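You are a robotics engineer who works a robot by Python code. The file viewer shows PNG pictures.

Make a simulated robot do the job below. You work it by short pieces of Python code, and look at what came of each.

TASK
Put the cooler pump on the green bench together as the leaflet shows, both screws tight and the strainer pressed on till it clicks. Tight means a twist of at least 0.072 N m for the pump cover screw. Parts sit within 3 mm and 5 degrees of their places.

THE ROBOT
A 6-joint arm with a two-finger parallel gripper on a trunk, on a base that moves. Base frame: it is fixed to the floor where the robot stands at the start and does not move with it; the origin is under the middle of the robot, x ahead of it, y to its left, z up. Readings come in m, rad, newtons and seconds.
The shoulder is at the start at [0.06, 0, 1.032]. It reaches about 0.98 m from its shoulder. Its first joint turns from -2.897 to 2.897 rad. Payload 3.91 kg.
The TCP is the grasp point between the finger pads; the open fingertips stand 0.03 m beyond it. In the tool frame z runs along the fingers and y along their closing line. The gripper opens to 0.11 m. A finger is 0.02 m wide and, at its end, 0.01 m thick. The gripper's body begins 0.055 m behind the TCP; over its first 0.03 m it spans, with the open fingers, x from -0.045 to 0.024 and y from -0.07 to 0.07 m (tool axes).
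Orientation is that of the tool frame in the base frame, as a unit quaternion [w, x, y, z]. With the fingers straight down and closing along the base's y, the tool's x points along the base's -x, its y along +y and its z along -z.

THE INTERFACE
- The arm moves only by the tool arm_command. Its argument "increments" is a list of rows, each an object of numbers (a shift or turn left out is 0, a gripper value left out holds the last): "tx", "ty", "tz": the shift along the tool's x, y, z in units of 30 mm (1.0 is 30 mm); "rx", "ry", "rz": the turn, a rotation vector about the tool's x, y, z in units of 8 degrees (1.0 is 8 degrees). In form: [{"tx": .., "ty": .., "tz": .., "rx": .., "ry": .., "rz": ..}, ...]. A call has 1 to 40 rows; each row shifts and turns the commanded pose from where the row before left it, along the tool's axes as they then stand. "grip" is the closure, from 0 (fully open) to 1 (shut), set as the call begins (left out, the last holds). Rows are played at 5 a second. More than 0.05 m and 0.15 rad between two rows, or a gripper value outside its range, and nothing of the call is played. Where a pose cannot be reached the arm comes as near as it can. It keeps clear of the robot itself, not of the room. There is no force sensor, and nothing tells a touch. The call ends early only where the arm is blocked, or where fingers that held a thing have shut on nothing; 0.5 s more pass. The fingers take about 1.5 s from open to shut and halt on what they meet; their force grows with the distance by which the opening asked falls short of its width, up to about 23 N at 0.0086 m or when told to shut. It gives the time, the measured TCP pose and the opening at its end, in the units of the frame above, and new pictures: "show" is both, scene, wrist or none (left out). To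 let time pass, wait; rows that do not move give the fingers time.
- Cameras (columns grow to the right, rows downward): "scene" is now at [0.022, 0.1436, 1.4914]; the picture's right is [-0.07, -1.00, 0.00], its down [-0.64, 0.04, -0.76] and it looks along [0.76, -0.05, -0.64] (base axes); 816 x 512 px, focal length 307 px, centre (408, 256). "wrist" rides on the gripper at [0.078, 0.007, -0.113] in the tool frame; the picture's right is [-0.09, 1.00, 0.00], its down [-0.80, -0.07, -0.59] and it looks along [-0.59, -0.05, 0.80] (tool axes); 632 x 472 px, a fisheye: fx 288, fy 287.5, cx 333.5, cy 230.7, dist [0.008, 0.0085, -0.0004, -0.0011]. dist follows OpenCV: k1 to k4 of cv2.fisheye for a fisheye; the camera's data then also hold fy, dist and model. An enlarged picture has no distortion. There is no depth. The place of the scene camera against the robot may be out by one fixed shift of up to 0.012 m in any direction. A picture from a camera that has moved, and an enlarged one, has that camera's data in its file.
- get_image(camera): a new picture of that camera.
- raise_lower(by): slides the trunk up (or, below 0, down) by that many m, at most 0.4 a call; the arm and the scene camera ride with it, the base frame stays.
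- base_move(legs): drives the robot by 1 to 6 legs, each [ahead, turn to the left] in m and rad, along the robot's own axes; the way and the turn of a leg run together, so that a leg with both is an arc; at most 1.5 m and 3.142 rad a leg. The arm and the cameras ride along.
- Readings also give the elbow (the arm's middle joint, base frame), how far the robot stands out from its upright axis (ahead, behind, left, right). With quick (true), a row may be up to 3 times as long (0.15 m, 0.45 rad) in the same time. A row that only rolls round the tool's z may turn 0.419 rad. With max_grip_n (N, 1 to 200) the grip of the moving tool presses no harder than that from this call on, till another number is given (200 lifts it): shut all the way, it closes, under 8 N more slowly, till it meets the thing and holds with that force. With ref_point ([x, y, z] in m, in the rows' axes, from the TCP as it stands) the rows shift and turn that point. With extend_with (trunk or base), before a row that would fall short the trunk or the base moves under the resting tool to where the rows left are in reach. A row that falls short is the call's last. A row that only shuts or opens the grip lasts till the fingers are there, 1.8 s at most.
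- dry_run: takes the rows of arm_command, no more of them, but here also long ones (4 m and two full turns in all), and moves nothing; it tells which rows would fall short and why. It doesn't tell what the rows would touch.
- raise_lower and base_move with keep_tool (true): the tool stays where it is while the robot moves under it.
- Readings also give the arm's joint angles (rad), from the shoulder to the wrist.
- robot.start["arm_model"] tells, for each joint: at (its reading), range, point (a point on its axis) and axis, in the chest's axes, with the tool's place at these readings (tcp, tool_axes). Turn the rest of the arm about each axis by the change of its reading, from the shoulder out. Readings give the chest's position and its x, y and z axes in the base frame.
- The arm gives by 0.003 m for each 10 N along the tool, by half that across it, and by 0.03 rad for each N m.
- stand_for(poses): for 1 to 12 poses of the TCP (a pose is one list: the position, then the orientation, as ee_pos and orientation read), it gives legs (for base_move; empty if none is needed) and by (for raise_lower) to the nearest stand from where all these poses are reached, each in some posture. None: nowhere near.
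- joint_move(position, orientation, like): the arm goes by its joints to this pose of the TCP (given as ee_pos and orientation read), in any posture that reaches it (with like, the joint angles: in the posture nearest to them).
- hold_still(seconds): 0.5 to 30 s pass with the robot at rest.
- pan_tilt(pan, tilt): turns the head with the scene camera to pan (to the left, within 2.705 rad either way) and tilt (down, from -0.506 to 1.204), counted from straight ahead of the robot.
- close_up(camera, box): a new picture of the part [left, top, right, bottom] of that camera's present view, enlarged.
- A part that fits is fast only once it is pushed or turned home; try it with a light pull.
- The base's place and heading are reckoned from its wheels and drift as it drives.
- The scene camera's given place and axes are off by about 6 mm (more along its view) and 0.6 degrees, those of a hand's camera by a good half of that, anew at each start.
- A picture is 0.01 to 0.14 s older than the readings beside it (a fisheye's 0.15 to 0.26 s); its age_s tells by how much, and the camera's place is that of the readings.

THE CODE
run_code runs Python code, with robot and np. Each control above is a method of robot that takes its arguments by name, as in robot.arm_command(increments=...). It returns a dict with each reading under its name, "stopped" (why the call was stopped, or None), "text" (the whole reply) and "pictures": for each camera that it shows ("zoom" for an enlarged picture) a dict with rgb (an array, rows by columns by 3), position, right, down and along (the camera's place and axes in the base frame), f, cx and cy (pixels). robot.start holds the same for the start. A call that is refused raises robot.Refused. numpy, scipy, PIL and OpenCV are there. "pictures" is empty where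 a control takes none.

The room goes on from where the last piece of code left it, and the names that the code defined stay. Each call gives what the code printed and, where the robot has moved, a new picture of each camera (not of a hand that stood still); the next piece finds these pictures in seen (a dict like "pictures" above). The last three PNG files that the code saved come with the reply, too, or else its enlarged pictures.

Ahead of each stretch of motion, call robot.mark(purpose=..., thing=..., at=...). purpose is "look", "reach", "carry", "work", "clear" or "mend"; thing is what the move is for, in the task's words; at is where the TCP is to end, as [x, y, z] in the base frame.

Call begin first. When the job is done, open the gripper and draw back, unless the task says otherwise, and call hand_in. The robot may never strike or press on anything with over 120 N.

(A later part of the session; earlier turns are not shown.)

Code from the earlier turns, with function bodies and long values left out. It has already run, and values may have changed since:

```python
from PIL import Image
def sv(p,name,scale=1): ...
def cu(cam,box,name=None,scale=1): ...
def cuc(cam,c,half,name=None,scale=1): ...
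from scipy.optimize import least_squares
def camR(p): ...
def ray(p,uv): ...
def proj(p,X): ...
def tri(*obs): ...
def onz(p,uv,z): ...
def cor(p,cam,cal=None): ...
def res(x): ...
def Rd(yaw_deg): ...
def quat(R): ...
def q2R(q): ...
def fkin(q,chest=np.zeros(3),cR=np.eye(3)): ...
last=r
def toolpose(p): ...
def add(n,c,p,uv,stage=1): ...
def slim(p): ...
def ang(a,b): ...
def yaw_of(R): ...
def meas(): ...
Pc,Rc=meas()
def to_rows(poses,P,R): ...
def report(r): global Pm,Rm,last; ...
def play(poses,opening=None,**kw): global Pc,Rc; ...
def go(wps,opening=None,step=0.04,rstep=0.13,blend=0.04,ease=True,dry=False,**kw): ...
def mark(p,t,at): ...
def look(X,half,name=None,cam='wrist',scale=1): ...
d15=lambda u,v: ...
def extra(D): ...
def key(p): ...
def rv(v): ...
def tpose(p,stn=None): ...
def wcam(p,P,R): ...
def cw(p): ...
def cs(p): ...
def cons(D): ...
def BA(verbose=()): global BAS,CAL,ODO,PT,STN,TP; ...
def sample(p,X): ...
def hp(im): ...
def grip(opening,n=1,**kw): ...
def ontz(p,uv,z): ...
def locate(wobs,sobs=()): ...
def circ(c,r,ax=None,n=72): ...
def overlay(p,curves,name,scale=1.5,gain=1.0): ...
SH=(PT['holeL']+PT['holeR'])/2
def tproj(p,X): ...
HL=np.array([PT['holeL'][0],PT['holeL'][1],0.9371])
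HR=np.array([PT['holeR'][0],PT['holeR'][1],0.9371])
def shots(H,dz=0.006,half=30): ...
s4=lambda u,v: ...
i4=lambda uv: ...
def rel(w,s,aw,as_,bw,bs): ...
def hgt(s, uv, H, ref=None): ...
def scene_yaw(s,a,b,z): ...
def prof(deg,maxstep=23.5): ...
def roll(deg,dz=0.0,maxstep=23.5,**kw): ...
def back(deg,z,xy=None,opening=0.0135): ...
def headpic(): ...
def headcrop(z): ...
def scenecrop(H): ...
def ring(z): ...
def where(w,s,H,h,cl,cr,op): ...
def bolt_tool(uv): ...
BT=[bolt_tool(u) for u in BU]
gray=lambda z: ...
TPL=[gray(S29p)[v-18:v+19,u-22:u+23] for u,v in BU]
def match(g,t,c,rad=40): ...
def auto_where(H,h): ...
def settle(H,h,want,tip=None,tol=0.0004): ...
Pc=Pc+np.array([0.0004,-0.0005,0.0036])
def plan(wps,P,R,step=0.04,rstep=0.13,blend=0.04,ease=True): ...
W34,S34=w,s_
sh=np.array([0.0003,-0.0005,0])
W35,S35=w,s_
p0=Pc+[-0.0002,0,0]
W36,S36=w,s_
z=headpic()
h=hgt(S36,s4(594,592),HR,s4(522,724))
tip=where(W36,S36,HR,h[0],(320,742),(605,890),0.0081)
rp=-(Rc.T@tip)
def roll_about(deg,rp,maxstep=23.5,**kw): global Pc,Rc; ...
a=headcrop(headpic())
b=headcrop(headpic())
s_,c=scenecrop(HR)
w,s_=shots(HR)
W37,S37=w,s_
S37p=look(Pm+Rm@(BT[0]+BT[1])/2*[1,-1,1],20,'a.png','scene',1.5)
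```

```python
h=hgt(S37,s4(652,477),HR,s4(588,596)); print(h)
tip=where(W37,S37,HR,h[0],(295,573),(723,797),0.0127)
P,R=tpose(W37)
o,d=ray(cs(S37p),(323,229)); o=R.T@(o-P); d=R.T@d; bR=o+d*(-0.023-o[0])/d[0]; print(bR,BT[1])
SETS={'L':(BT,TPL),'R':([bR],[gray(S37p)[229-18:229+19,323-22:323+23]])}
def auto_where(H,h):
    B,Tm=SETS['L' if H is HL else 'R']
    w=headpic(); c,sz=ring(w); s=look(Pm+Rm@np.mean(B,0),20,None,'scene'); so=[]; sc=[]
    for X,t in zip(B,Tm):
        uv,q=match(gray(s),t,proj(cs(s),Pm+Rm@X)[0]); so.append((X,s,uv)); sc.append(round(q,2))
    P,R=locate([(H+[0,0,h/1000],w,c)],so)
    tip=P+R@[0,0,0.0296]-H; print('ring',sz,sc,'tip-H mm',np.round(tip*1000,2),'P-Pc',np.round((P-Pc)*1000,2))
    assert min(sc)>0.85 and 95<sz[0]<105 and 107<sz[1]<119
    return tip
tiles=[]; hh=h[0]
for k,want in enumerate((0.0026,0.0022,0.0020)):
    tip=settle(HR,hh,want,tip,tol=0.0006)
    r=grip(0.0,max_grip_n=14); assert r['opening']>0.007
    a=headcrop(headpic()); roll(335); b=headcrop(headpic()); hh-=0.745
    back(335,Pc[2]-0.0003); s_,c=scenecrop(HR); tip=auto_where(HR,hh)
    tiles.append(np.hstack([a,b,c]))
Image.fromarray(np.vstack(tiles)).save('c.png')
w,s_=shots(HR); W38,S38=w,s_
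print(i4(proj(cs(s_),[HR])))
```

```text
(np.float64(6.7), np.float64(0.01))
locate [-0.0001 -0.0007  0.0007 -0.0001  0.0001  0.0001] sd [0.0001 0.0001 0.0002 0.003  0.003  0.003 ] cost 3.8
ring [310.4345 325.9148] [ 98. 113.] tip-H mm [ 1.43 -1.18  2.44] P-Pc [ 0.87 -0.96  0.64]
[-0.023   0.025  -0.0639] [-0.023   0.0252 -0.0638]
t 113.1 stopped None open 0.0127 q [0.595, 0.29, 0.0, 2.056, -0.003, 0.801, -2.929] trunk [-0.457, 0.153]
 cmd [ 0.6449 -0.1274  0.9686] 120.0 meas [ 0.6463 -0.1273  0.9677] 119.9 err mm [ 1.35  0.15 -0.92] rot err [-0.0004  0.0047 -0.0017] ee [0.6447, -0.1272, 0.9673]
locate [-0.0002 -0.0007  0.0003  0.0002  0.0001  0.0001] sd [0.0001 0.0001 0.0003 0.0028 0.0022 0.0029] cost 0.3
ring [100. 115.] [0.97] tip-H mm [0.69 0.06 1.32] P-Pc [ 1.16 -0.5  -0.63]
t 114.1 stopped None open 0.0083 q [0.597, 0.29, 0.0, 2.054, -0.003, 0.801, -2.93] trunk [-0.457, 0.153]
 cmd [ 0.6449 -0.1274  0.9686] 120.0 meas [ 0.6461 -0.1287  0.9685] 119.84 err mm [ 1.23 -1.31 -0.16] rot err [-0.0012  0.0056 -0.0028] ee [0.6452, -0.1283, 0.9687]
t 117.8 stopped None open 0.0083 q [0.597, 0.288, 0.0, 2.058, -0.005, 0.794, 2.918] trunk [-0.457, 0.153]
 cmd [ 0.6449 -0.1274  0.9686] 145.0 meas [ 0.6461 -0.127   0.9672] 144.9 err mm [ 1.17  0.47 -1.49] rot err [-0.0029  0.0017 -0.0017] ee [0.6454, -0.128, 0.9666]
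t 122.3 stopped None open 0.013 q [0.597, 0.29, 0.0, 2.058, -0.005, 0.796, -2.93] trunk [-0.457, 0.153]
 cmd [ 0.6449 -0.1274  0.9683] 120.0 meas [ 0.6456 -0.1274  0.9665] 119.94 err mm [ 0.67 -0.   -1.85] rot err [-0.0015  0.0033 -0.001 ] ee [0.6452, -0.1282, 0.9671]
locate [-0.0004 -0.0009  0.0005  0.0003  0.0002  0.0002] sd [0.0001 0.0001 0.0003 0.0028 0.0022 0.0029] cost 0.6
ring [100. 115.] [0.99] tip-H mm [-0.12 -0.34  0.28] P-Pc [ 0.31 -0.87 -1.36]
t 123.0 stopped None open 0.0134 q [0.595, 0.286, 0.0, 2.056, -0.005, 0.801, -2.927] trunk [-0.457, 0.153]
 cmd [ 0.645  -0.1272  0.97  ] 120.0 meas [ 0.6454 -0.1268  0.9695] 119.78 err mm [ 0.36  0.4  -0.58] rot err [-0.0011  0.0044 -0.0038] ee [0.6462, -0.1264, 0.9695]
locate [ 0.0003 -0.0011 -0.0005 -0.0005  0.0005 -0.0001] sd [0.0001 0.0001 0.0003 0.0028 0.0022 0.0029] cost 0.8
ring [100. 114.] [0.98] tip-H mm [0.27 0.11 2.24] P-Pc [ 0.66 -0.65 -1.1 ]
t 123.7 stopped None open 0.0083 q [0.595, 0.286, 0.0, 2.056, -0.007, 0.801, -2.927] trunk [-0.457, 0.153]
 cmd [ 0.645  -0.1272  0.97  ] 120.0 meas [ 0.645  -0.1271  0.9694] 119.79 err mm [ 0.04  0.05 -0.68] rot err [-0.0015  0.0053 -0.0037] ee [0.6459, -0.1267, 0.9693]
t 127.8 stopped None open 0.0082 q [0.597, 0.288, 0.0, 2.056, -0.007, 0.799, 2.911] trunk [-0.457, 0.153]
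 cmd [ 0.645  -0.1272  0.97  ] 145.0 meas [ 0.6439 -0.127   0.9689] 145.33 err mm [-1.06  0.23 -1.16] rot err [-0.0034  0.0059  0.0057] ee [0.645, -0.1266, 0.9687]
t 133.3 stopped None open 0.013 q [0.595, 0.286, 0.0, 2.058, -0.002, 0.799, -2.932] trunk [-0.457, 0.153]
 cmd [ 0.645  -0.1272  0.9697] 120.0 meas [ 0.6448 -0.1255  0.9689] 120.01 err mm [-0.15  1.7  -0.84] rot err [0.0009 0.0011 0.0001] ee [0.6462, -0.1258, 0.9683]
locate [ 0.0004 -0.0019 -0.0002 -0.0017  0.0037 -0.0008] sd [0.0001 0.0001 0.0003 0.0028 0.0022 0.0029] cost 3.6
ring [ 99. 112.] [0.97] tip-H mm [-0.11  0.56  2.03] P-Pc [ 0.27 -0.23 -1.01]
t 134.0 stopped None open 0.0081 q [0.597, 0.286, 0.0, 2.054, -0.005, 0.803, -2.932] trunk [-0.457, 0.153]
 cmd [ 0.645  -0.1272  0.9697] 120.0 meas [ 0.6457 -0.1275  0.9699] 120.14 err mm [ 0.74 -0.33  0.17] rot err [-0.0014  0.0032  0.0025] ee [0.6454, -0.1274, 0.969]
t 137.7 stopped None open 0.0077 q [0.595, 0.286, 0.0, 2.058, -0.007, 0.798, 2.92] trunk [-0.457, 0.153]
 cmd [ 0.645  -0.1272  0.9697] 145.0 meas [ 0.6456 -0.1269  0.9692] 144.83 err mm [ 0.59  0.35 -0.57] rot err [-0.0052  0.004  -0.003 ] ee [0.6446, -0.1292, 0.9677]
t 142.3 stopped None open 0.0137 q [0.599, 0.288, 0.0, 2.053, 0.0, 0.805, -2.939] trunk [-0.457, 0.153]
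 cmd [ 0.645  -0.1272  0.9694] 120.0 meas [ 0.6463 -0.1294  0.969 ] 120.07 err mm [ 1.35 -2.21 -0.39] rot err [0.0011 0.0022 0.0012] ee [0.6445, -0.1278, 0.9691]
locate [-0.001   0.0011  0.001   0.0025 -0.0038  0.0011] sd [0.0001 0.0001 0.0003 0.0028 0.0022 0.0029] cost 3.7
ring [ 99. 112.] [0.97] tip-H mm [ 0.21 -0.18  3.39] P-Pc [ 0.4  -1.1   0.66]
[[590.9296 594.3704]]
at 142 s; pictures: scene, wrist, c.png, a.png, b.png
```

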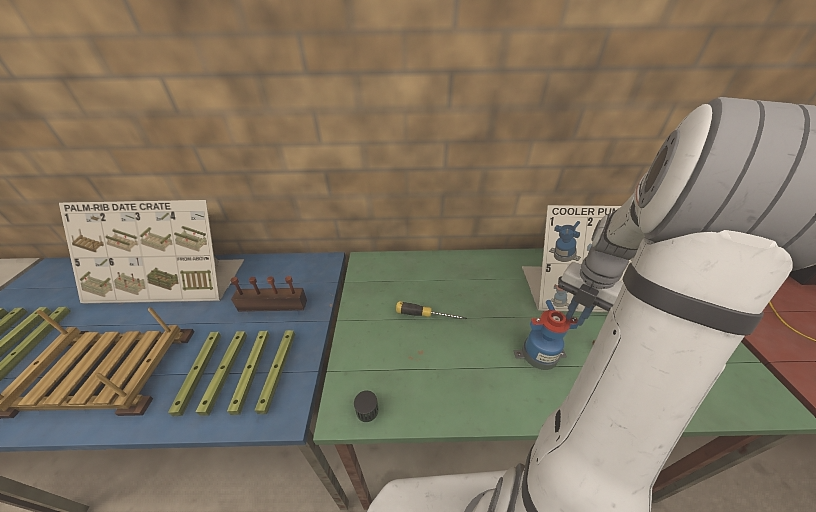

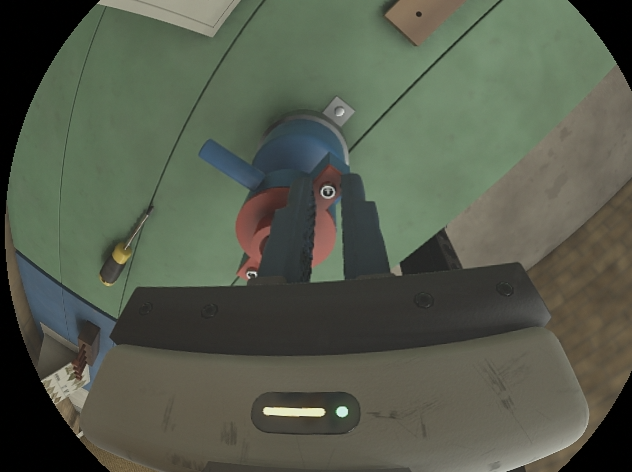

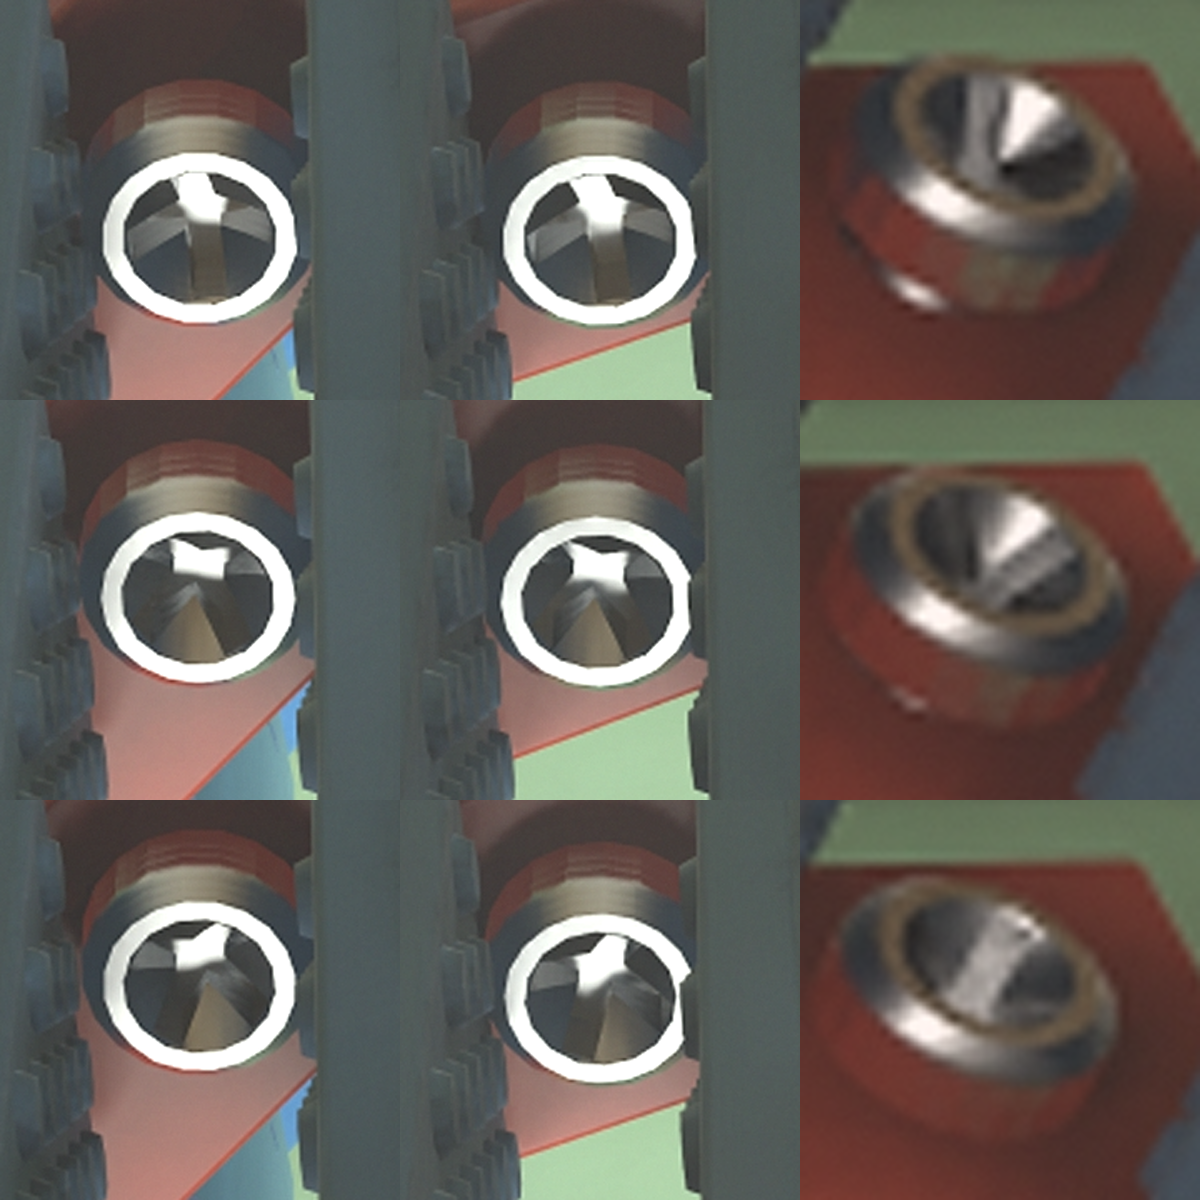

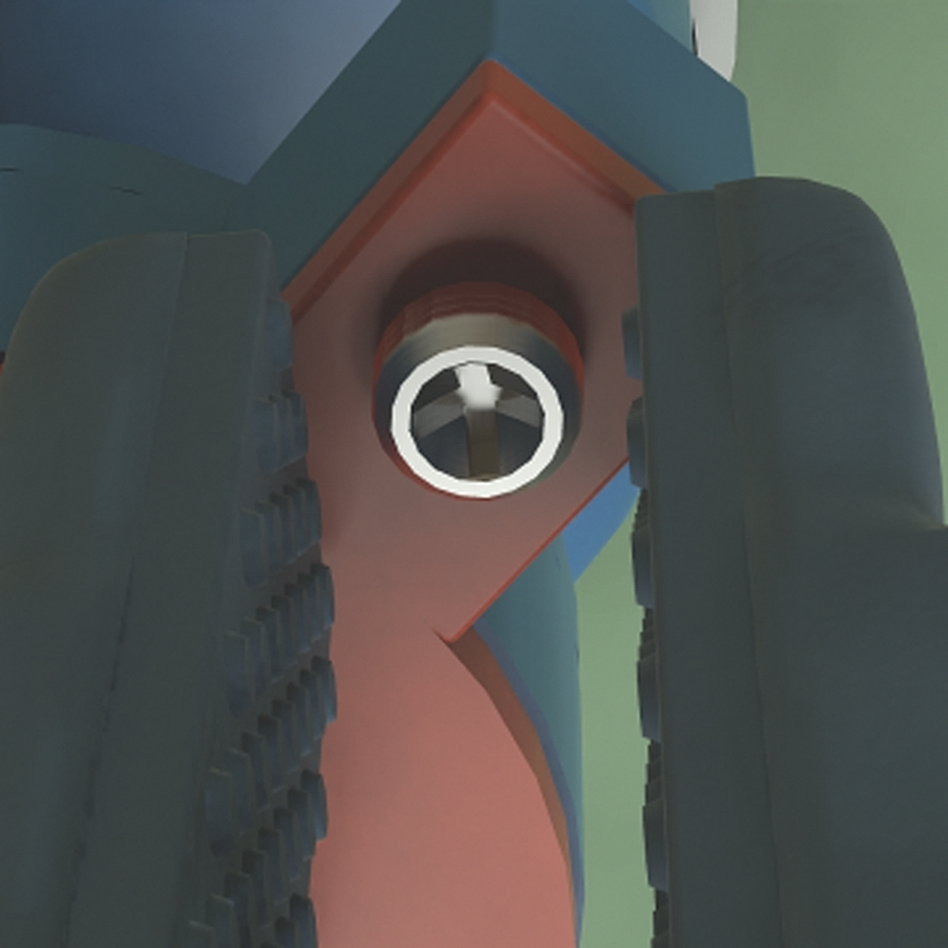

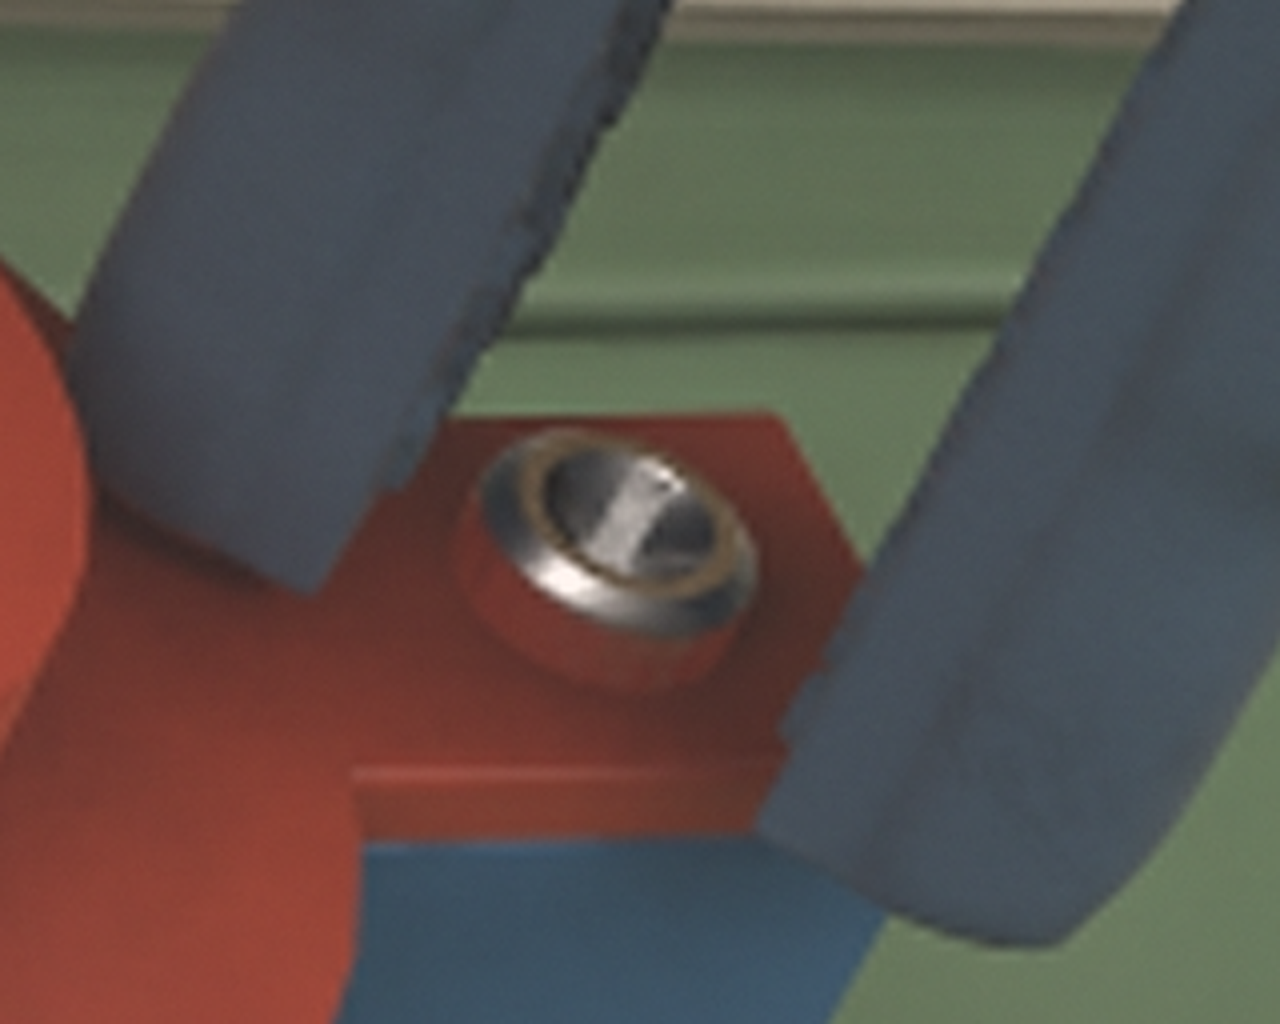

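```python
print(hgt(S38,s4(630,514),HR,s4(587,595)))
tip=settle(HR,hh,0.0012,tip,tol=0.0004)
if abs(tip[2]-0.0012)>0.0006: tip=settle(HR,hh,0.0012,tip,tol=0.0004)
r=grip(0.0,max_grip_n=200); assert r['opening']>0.006
a=headcrop(headpic()); roll(335,dz=-0.0007); b=headcrop(headpic())
s_,c=scenecrop(HR)
Image.fromarray(np.hstack([a,b,c])).save('c.png')
```

```text
(np.float64(4.6), np.float64(0.03))
t 142.8 stopped None open 0.0137 q [0.599, 0.291, 0.0, 2.054, 0.0, 0.799, -2.936] trunk [-0.457, 0.153]
 cmd [ 0.6448 -0.1271  0.9675] 120.0 meas [ 0.6456 -0.1285  0.9676] 119.96 err mm [ 0.75 -1.42  0.09] rot err [ 0.0016  0.0029 -0.0006] ee [0.645, -0.1277, 0.9665]
locate [-0.0003  0.0006  0.0005  0.0013 -0.002   0.0006] sd [0.0001 0.0001 0.0003 0.0028 0.0022 0.0029] cost 0.9
ring [ 99. 113.] [0.97] tip-H mm [0.04 0.19 1.4 ] P-Pc [ 0.46 -0.83  0.6 ]
t 143.5 stopped None open 0.0082 q [0.599, 0.29, 0.0, 2.056, 0.0, 0.798, -2.936] trunk [-0.457, 0.153]
 cmd [ 0.6448 -0.1271  0.9675] 120.0 meas [ 0.6445 -0.1277  0.9667] 119.99 err mm [-0.36 -0.66 -0.79] rot err [ 0.0023  0.0018 -0.0001] ee [0.6442, -0.1273, 0.9664]
t 147.2 stopped None open 0.008 q [0.597, 0.29, 0.0, 2.058, -0.005, 0.794, 2.916] trunk [-0.457, 0.153]
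 cmd [ 0.6448 -0.1271  0.9668] 145.0 meas [ 0.6452 -0.1278  0.9676] 144.94 err mm [ 0.39 -0.71  0.81] rot err [-0.0018  0.0035 -0.0011] ee [0.6441, -0.1275, 0.9664]
at 147 s; pictures: scene, wrist, c.png
```

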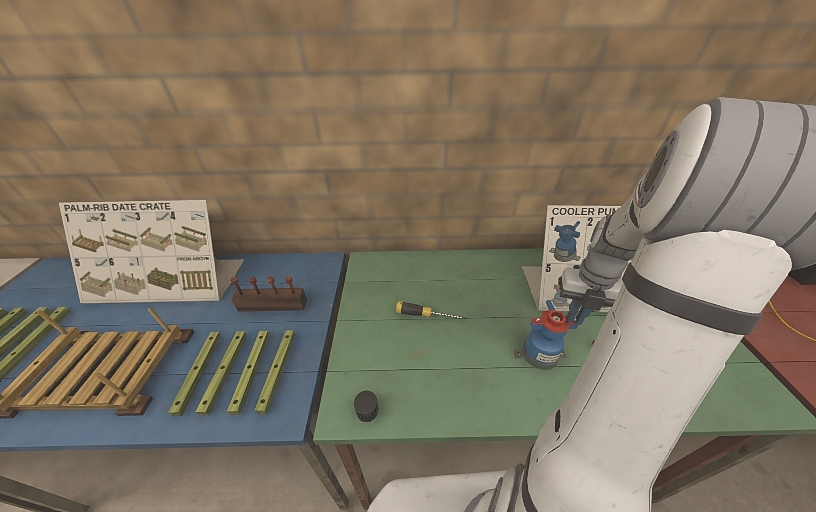

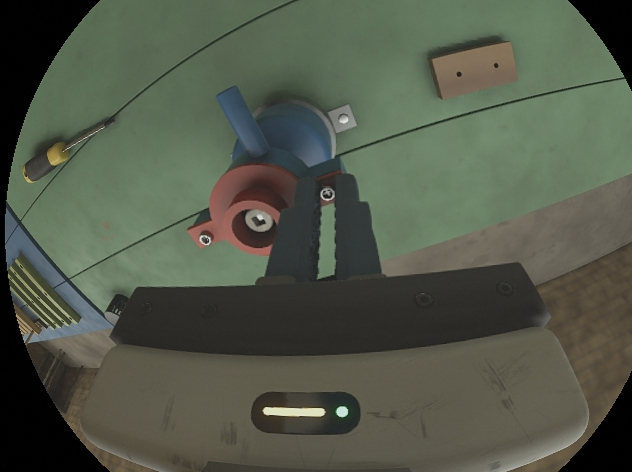

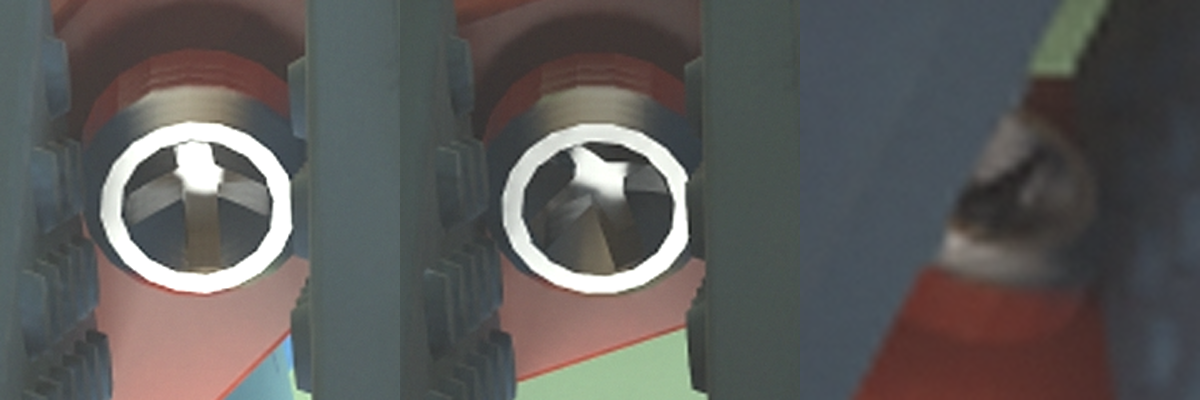

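```python
print(last.get("joints allow a turn about the tool's z of"))
def cross_angle(z,show=None):
    # turn of the recess about the tool axis, from the rectified head top
    c,_=ring(z); C=ontz(z,c,0.026); g=np.linspace(-0.005,0.005,400); yy,xx=np.meshgrid(g,-g)
    X=np.stack([C[0]+xx,C[1]+yy,0*xx+0.026],-1); im=sample(wcam(z,np.zeros(3),np.eye(3)),X)
    return np.clip(im*2.0,0,255).astype(np.uint8)
z0=headpic()
t=robot.dry_run(increments=[{'rz':0.25},{'rz':0.25}])['text']; print(t)
if 'every row' in t:
    play([(Pc,Rc@rv([0,0,np.radians(a)])) for a in (2,4,4)])
z1=headpic()
Image.fromarray(np.hstack([cross_angle(z0),cross_angle(z1)])).resize((1400,700),Image.LANCZOS).save('c.png')
```

```text
[0.0, -5.934]
every row is in reach
t 148.0 stopped None open 0.008 q [0.595, 0.288, 0.0, 2.059, -0.009, 0.792, 2.99] trunk [-0.457, 0.153]
 cmd [ 0.6448 -0.1271  0.9668] 141.0 meas [ 0.6456 -0.1268  0.9672] 140.99 err mm [0.73 0.24 0.38] rot err [-0.0047  0.0026 -0.0002] ee [0.644, -0.1272, 0.9665]
at 148 s; pictures: scene, wrist, c.png
```

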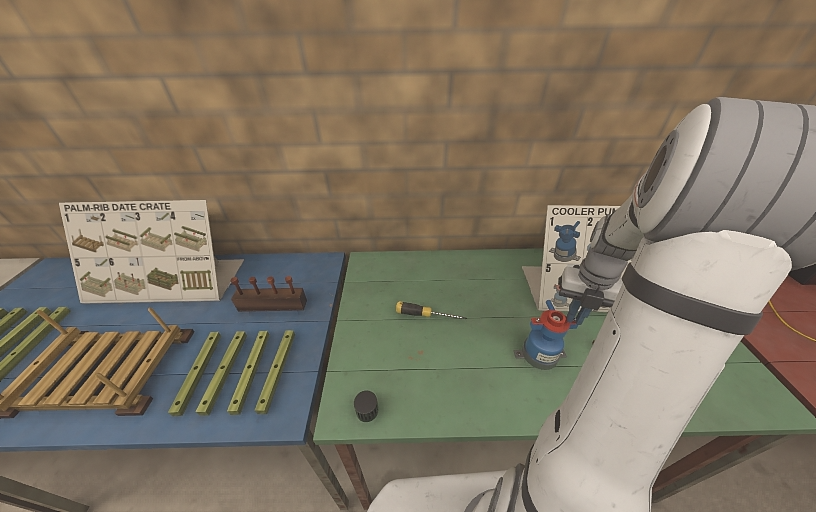

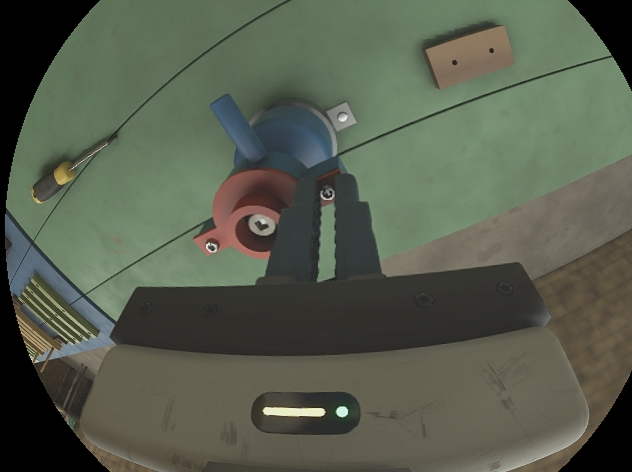

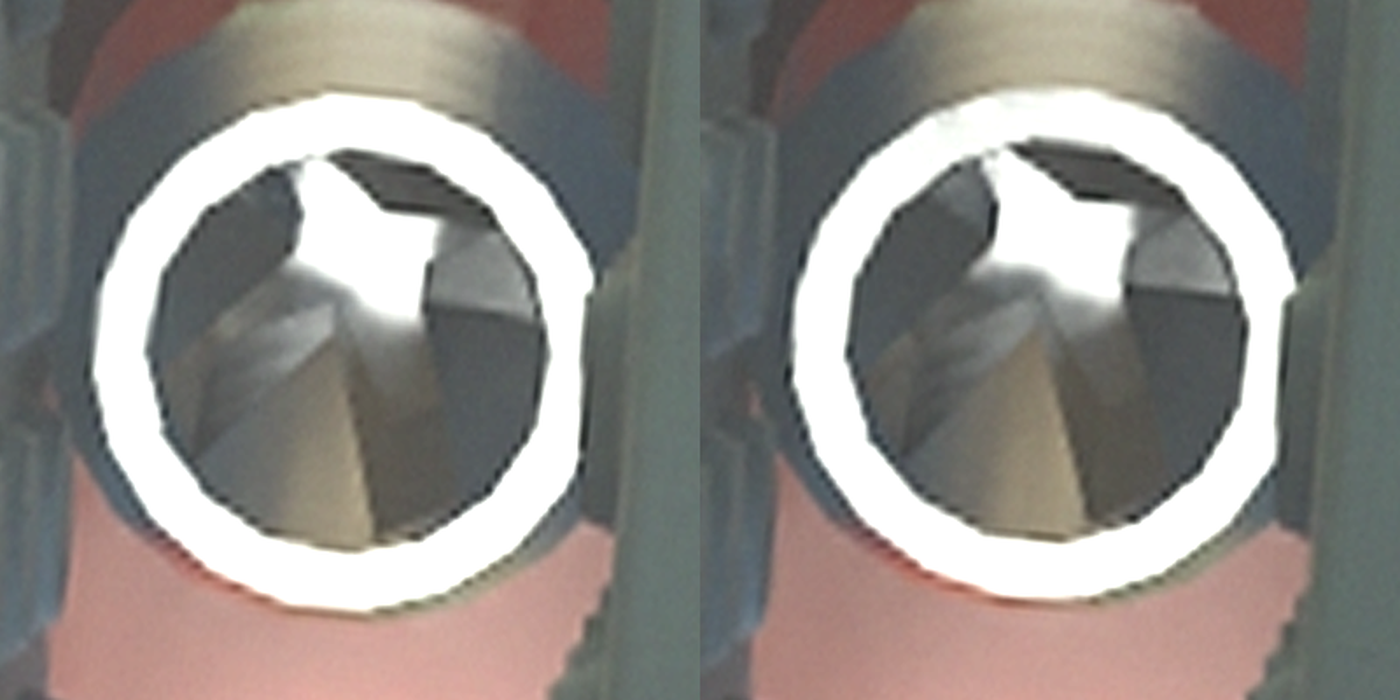

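```python
def patches(pts,boxes=None):
    if boxes is None:
        p=cw(robot.get_image(camera='wrist')['pictures']['wrist']); boxes=[]
        for X in pts:
            c=proj(p,X)[0]; boxes.append([c[0]-18,c[1]-18,c[0]+18,c[1]+18])
    return [cu('wrist',b) for b in boxes],boxes
def relpose(pts,A,B):
    P0,R0_=toolpose(A[0]); sh=[]
    for X,a,b in zip(pts,A,B):
        c=np.clip(np.round(proj(wcam(a,P0,R0_),X)[0]).astype(int),150,480); t=gray(a)[c[1]-70:c[1]+71,c[0]-70:c[0]+71]
        uv,q=match(gray(b),t,c,rad=75); sh.append(uv-c)
    def res(d): return np.concatenate([proj(wcam(a,P0+d[:3],rv(d[3:])@R0_),X)[0]-proj(wcam(a,P0,R0_),X)[0]-s for X,a,s in zip(pts,A,sh)])
    s=least_squares(res,np.zeros(6),x_scale=0.001); rms=np.sqrt(np.sum(s.fun**2)/(len(s.fun)-6))
    print('shift mm',np.round(s.x[:3]*1000,2),'rot mrad',np.round(s.x[3:]*1000,2),'sd',np.round(rms*np.sqrt(np.diag(np.linalg.inv(s.jac.T@s.jac)))*1000,2),'rms px',round(rms,2)); return s.x
ptsR=[HL+[0,0,0.0046],PT['shaft'],PT['pR'],PT['sdtip'],PT['sdhole'],np.r_[PT['scrL'][:2],0.8142],np.r_[PT['scrR'][:2],0.8142],PT['bar1']]
A,boxes=patches(ptsR)
z0=headpic()
mark('clear','pump cover screw',Pc)
grip(0.0135,n=3)
B,_=patches(ptsR,boxes); relpose(ptsR,A,B)
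z1=headpic()
Image.fromarray(np.hstack([cross_angle(z0),cross_angle(z1)])).resize((1400,700),Image.LANCZOS).save('c.png')
Image.fromarray(np.vstack([np.hstack([a['rgb'][::2,::2] for a in A[:4]]),np.hstack([a['rgb'][::2,::2] for a in A[4:]])])).save('a.png')
```

```text
t 148.9 stopped None open 0.0137 q [0.597, 0.29, 0.0, 2.058, 0.002, 0.798, 2.981] trunk [-0.457, 0.153]
 cmd [ 0.6448 -0.1271  0.9668] 141.0 meas [ 0.6458 -0.1271  0.9656] 141.0 err mm [ 0.95 -0.05 -1.24] rot err [0.0026 0.0006 0.    ] ee [0.646, -0.1265, 0.9656]
shift mm [-0.3   2.61 -0.56] rot mrad [-1.4  -6.04 -9.22] sd [ 2.81  2.85  2.8  14.41 21.26  8.35] rms px 45.18
at 149 s; pictures: scene, wrist, c.png, a.png
```

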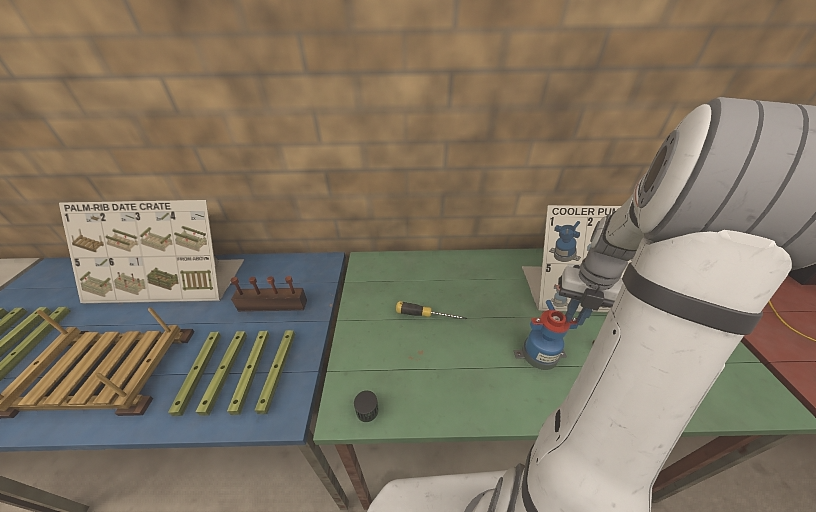

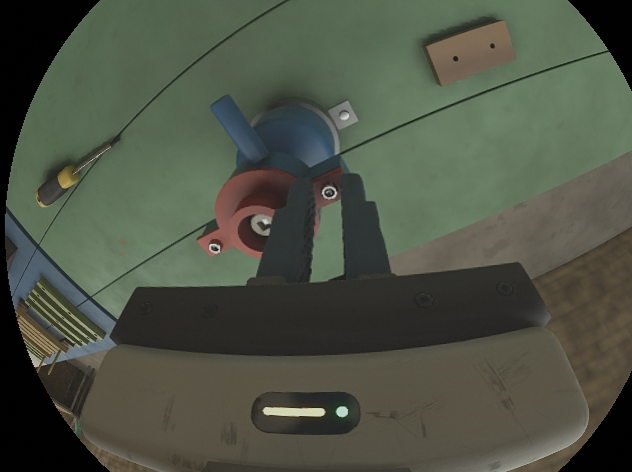

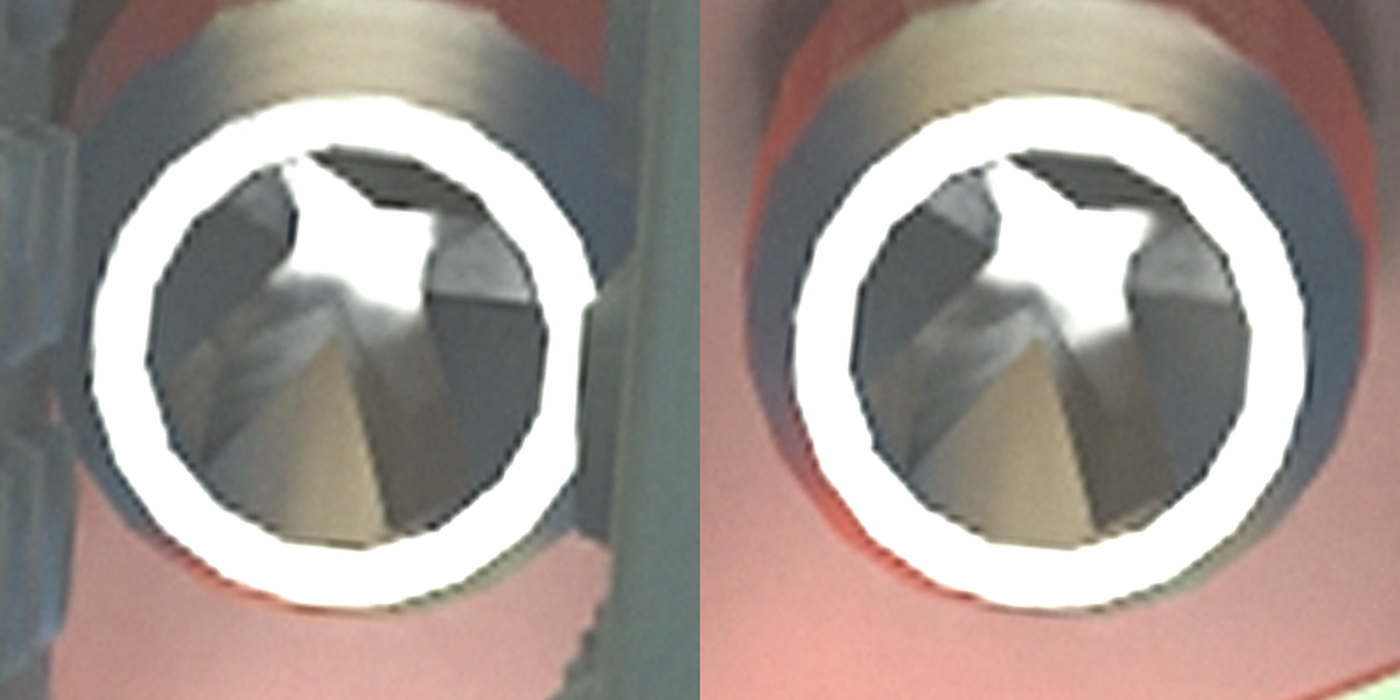

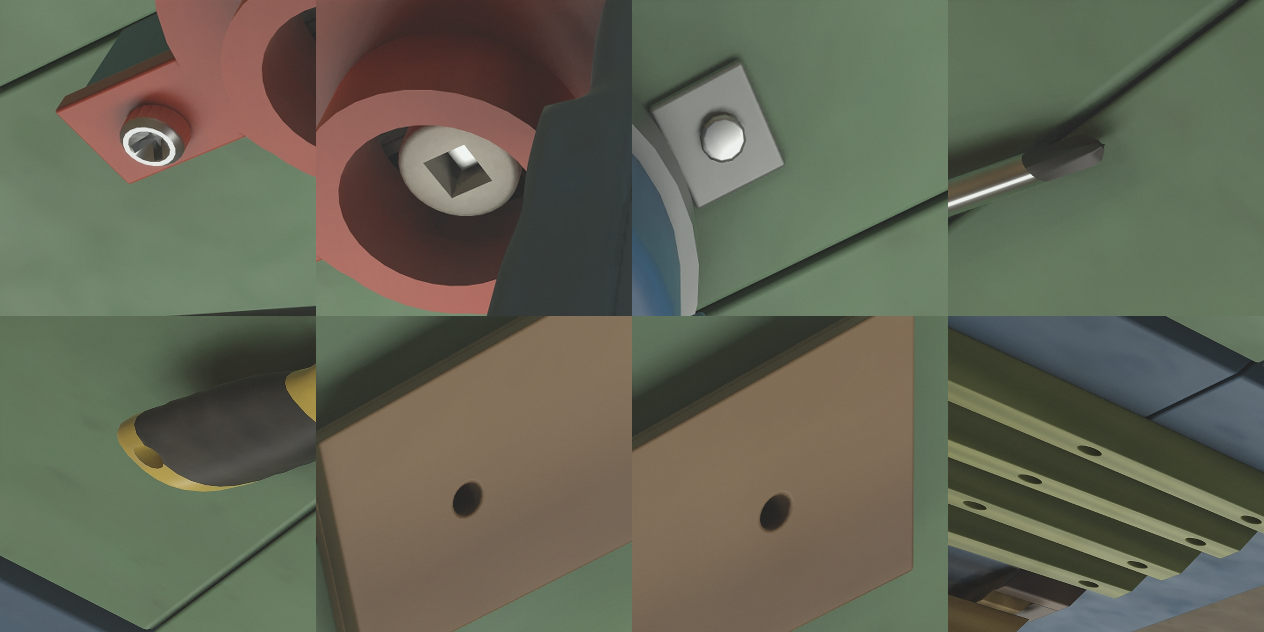

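```python
def relpose(pts,A,B,rad=200):
    P0,R0_=toolpose(A[0]); sh=[]
    for X,a,b in zip(pts,A,B):
        c=np.clip(np.round(proj(wcam(a,P0,R0_),X)[0]).astype(int),150,480); t=gray(a)[c[1]-80:c[1]+81,c[0]-80:c[0]+81]
        uv,q=match(gray(b),t,c,rad=rad); sh.append(uv-c); print(np.round(uv-c,1),round(q,2),end='; ')
    def res(d): return np.concatenate([proj(wcam(a,P0+d[:3],rv(d[3:])@R0_),X)[0]-proj(wcam(a,P0,R0_),X)[0]-s for X,a,s in zip(pts,A,sh)])
    s=least_squares(res,np.zeros(6),x_scale=0.001); rms=np.sqrt(np.sum(s.fun**2)/(len(s.fun)-6))
    print('\nshift mm',np.round(s.x[:3]*1000,2),'rot mrad',np.round(s.x[3:]*1000,2),'sd',np.round(rms*np.sqrt(np.diag(np.linalg.inv(s.jac.T@s.jac)))*1000,2),'rms px',round(rms,2)); return s.x
ix=[0,2,3,4,5,6]
relpose([ptsR[i] for i in ix],[A[i] for i in ix],[B[i] for i in ix])
w,s_=shots(HR); print(i4(proj(cs(s_),[HR]))); S39=s_
```

```text
[31.8  6.5] 0.98; [ 16.6 -15.2] 0.99; [47.9 39.6] 1.0; [74.  33.1] 0.98; [ 18.4 -51. ] 1.0; [ 27.1 -69. ] 1.0; 
shift mm [ 0.17  1.06 -0.16] rot mrad [  6.16  -2.15 -23.37] sd [0.08 0.11 0.06 0.61 0.63 0.18] rms px 0.81
[[592.145  594.7127]]
at 149 s; pictures: a.png, b.png
```

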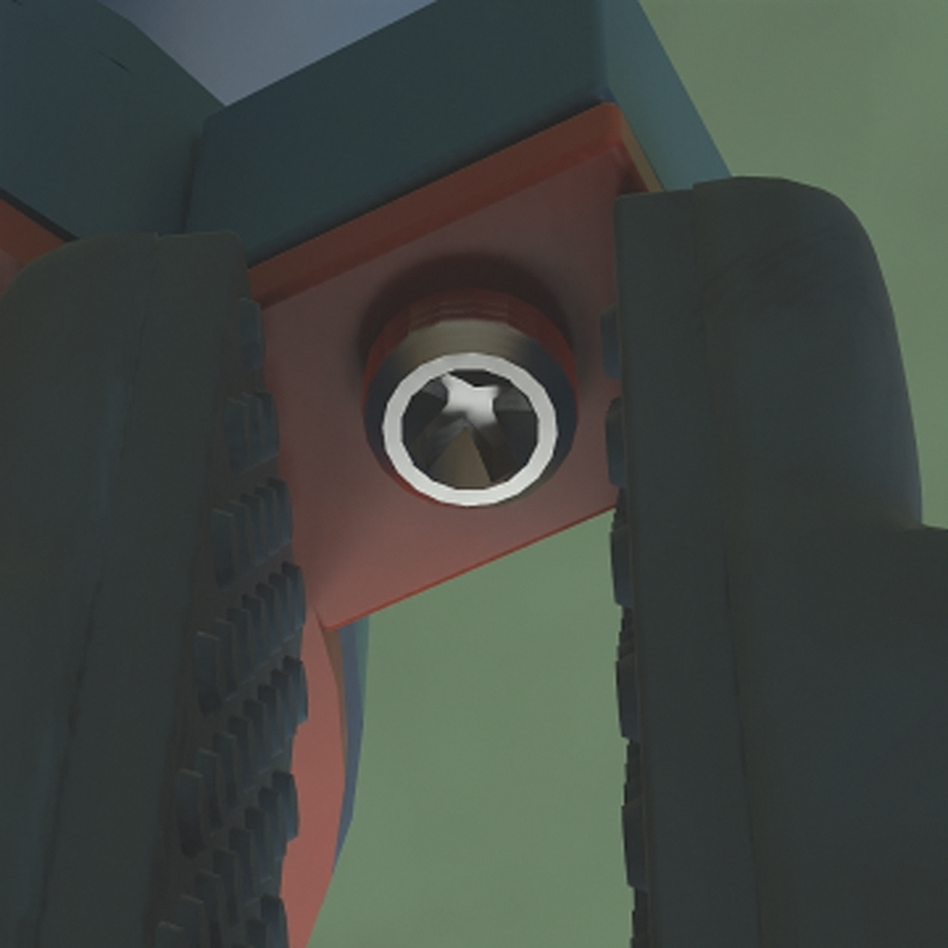

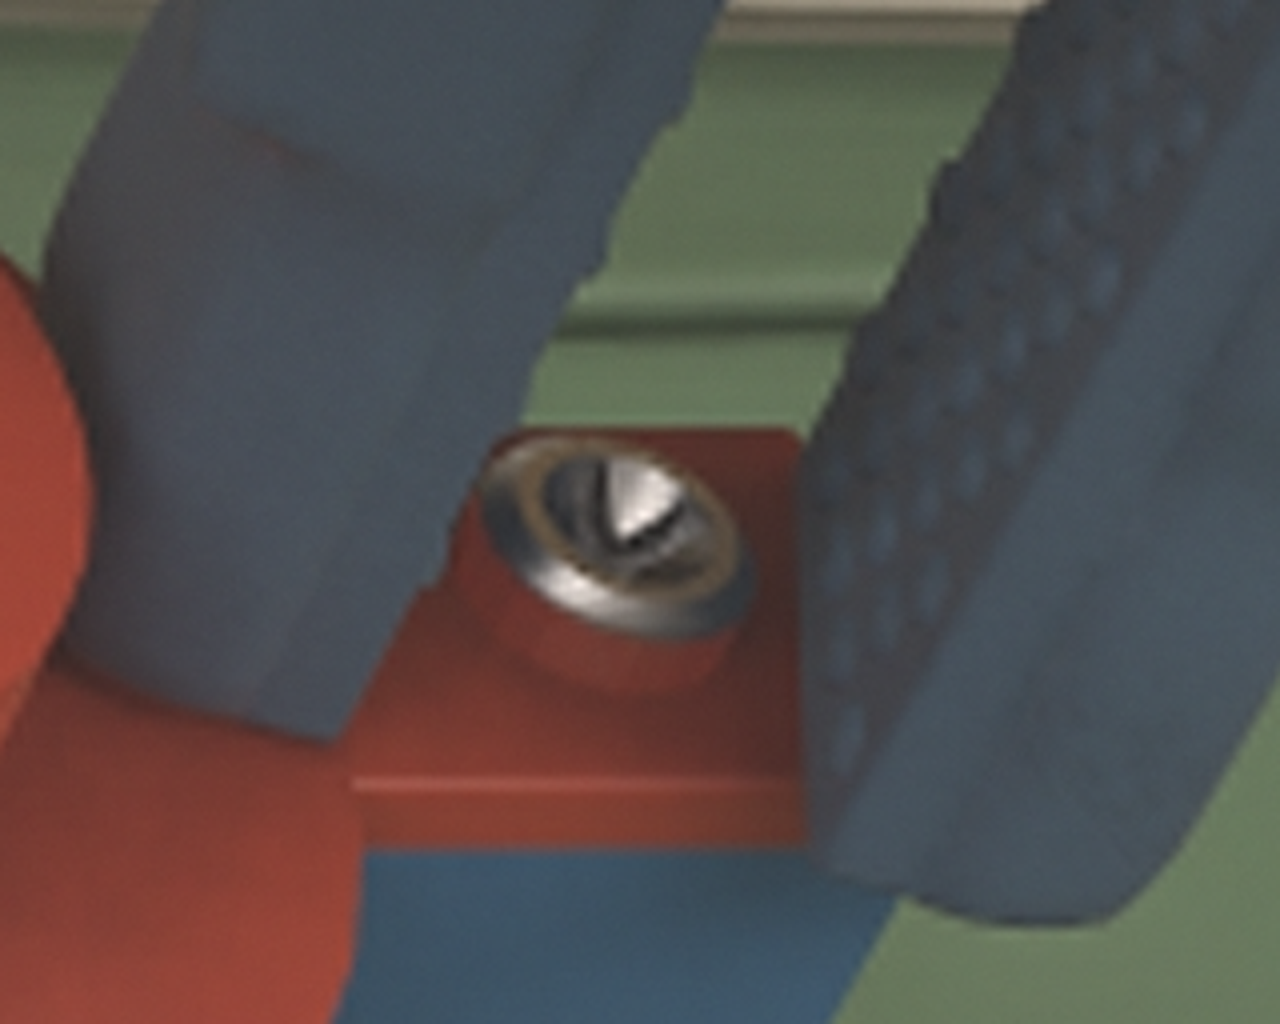

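```python
print(hgt(S39,s4(629,519),HR,s4(588,596)))
crossR=cross_angle(z1)
tg=np.array([HL[0]-0.0004,HL[1]+0.0002,0.9700])
mark('reach','pump cover screw',tg)
p0=Pc.copy(); R_=Rc.copy(); deg=360-(yaw_of(Rc)-130)
f=prof(deg); n=len(f)
poses=[(p0+[0,0,0.006],R_)]
for u in f:
    s=np.clip((u-0.15)/0.65,0,1); s=s*s*(3-2*s)
    up=min(1,np.sin(np.pi/2*min(1,(u+0.03)/0.2)),np.sin(np.pi/2*min(1,(1-u)/0.25)))
    p=p0+(tg-p0)*s; p[2]+=0.028*up
    poses.append((p,R_@rv([0,0,-np.radians(deg)*u])))
print(np.round([np.r_[p-SH] for p,_ in poses],3))
t=robot.dry_run(increments=to_rows(poses,Pc,Rc))['text']; print(t)
if 'every row' in t:
    try:
        play(poses); tip=auto_where(HL,4.6)
        w,s_=shots(HL); S40=s_; print(i4(proj(cs(s_),[HL])))
    except robot.Refused as e: print(e)
```

```text
(np.float64(4.3), np.float64(0.03))
[[-0.011 -0.038  0.039]
 [-0.011 -0.038  0.047]
 [-0.011 -0.038  0.057]
 [-0.011 -0.038  0.061]
 [-0.01  -0.035  0.062]
 [-0.008 -0.028  0.062]
 [-0.005 -0.018  0.062]
 [-0.002 -0.007  0.063]
 [ 0.002  0.005  0.063]
 [ 0.005  0.016  0.064]
 [ 0.008  0.027  0.064]
 [ 0.011  0.034  0.064]
 [ 0.012  0.039  0.065]
 [ 0.012  0.04   0.061]
 [ 0.012  0.04   0.054]
 [ 0.012  0.04   0.043]
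 [ 0.012  0.04   0.038]
 [ 0.012  0.04   0.037]]
every row is in reach
row 2 steps farther than a row can; nothing moved
at 149 s; pictures: scene, wrist
```

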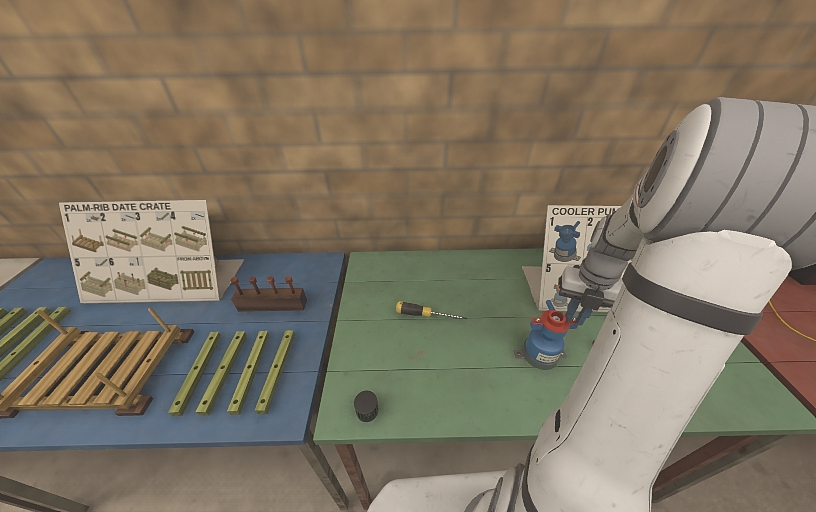

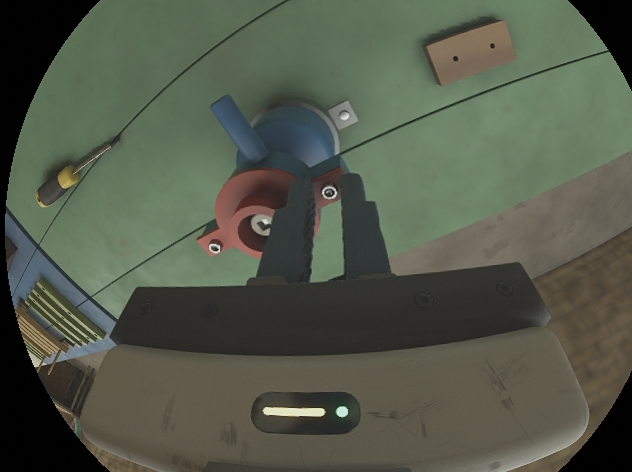

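```python
tg=np.array([HL[0]-0.0004,HL[1]-0.0002,0.9735])
poses=[(p0+[0,0,0.006],R_)]
for u in f:
    s=np.clip((u-0.17)/0.63,0,1); s=s*s*(3-2*s)
    up=min(1,np.sin(np.pi/2*min(1,(u+0.03)/0.2)),np.sin(np.pi/2*min(1,(1-u)/0.25)))
    p=p0+(tg-p0)*s; p[2]+=0.028*up
    poses.append((p,R_@rv([0,0,-np.radians(deg)*u])))
poses.append(poses[-1])
play(poses,quick=True)
try: tip=auto_where(HL,4.6)
except AssertionError: print('check')
w,s_=shots(HL); S40=s_; print(i4(proj(cs(s_),[HL])))
```

```text
t 153.0 stopped None open 0.0137 q [0.424, 0.204, 0.0, 2.164, -0.003, 0.775, -2.937] trunk [-0.457, 0.153]
 cmd [ 0.6686 -0.0496  0.9735] 130.0 meas [ 0.6685 -0.0491  0.9721] 130.19 err mm [-0.06  0.49 -1.42] rot err [-0.0021  0.0026  0.0034] ee [0.668, -0.0507, 0.9747]
locate [-0.0005 -0.0005  0.0014  0.0007  0.0005  0.0004] sd [0.0001 0.0001 0.0003 0.0026 0.0021 0.0029] cost 1.3
ring [ 98. 110.] [0.97, 0.98] tip-H mm [-1.03 -0.3   6.73] P-Pc [-0.53 -0.06 -0.07]
[[594.5006 642.0181]]
at 153 s; pictures: scene, wrist, a.png, b.png
```

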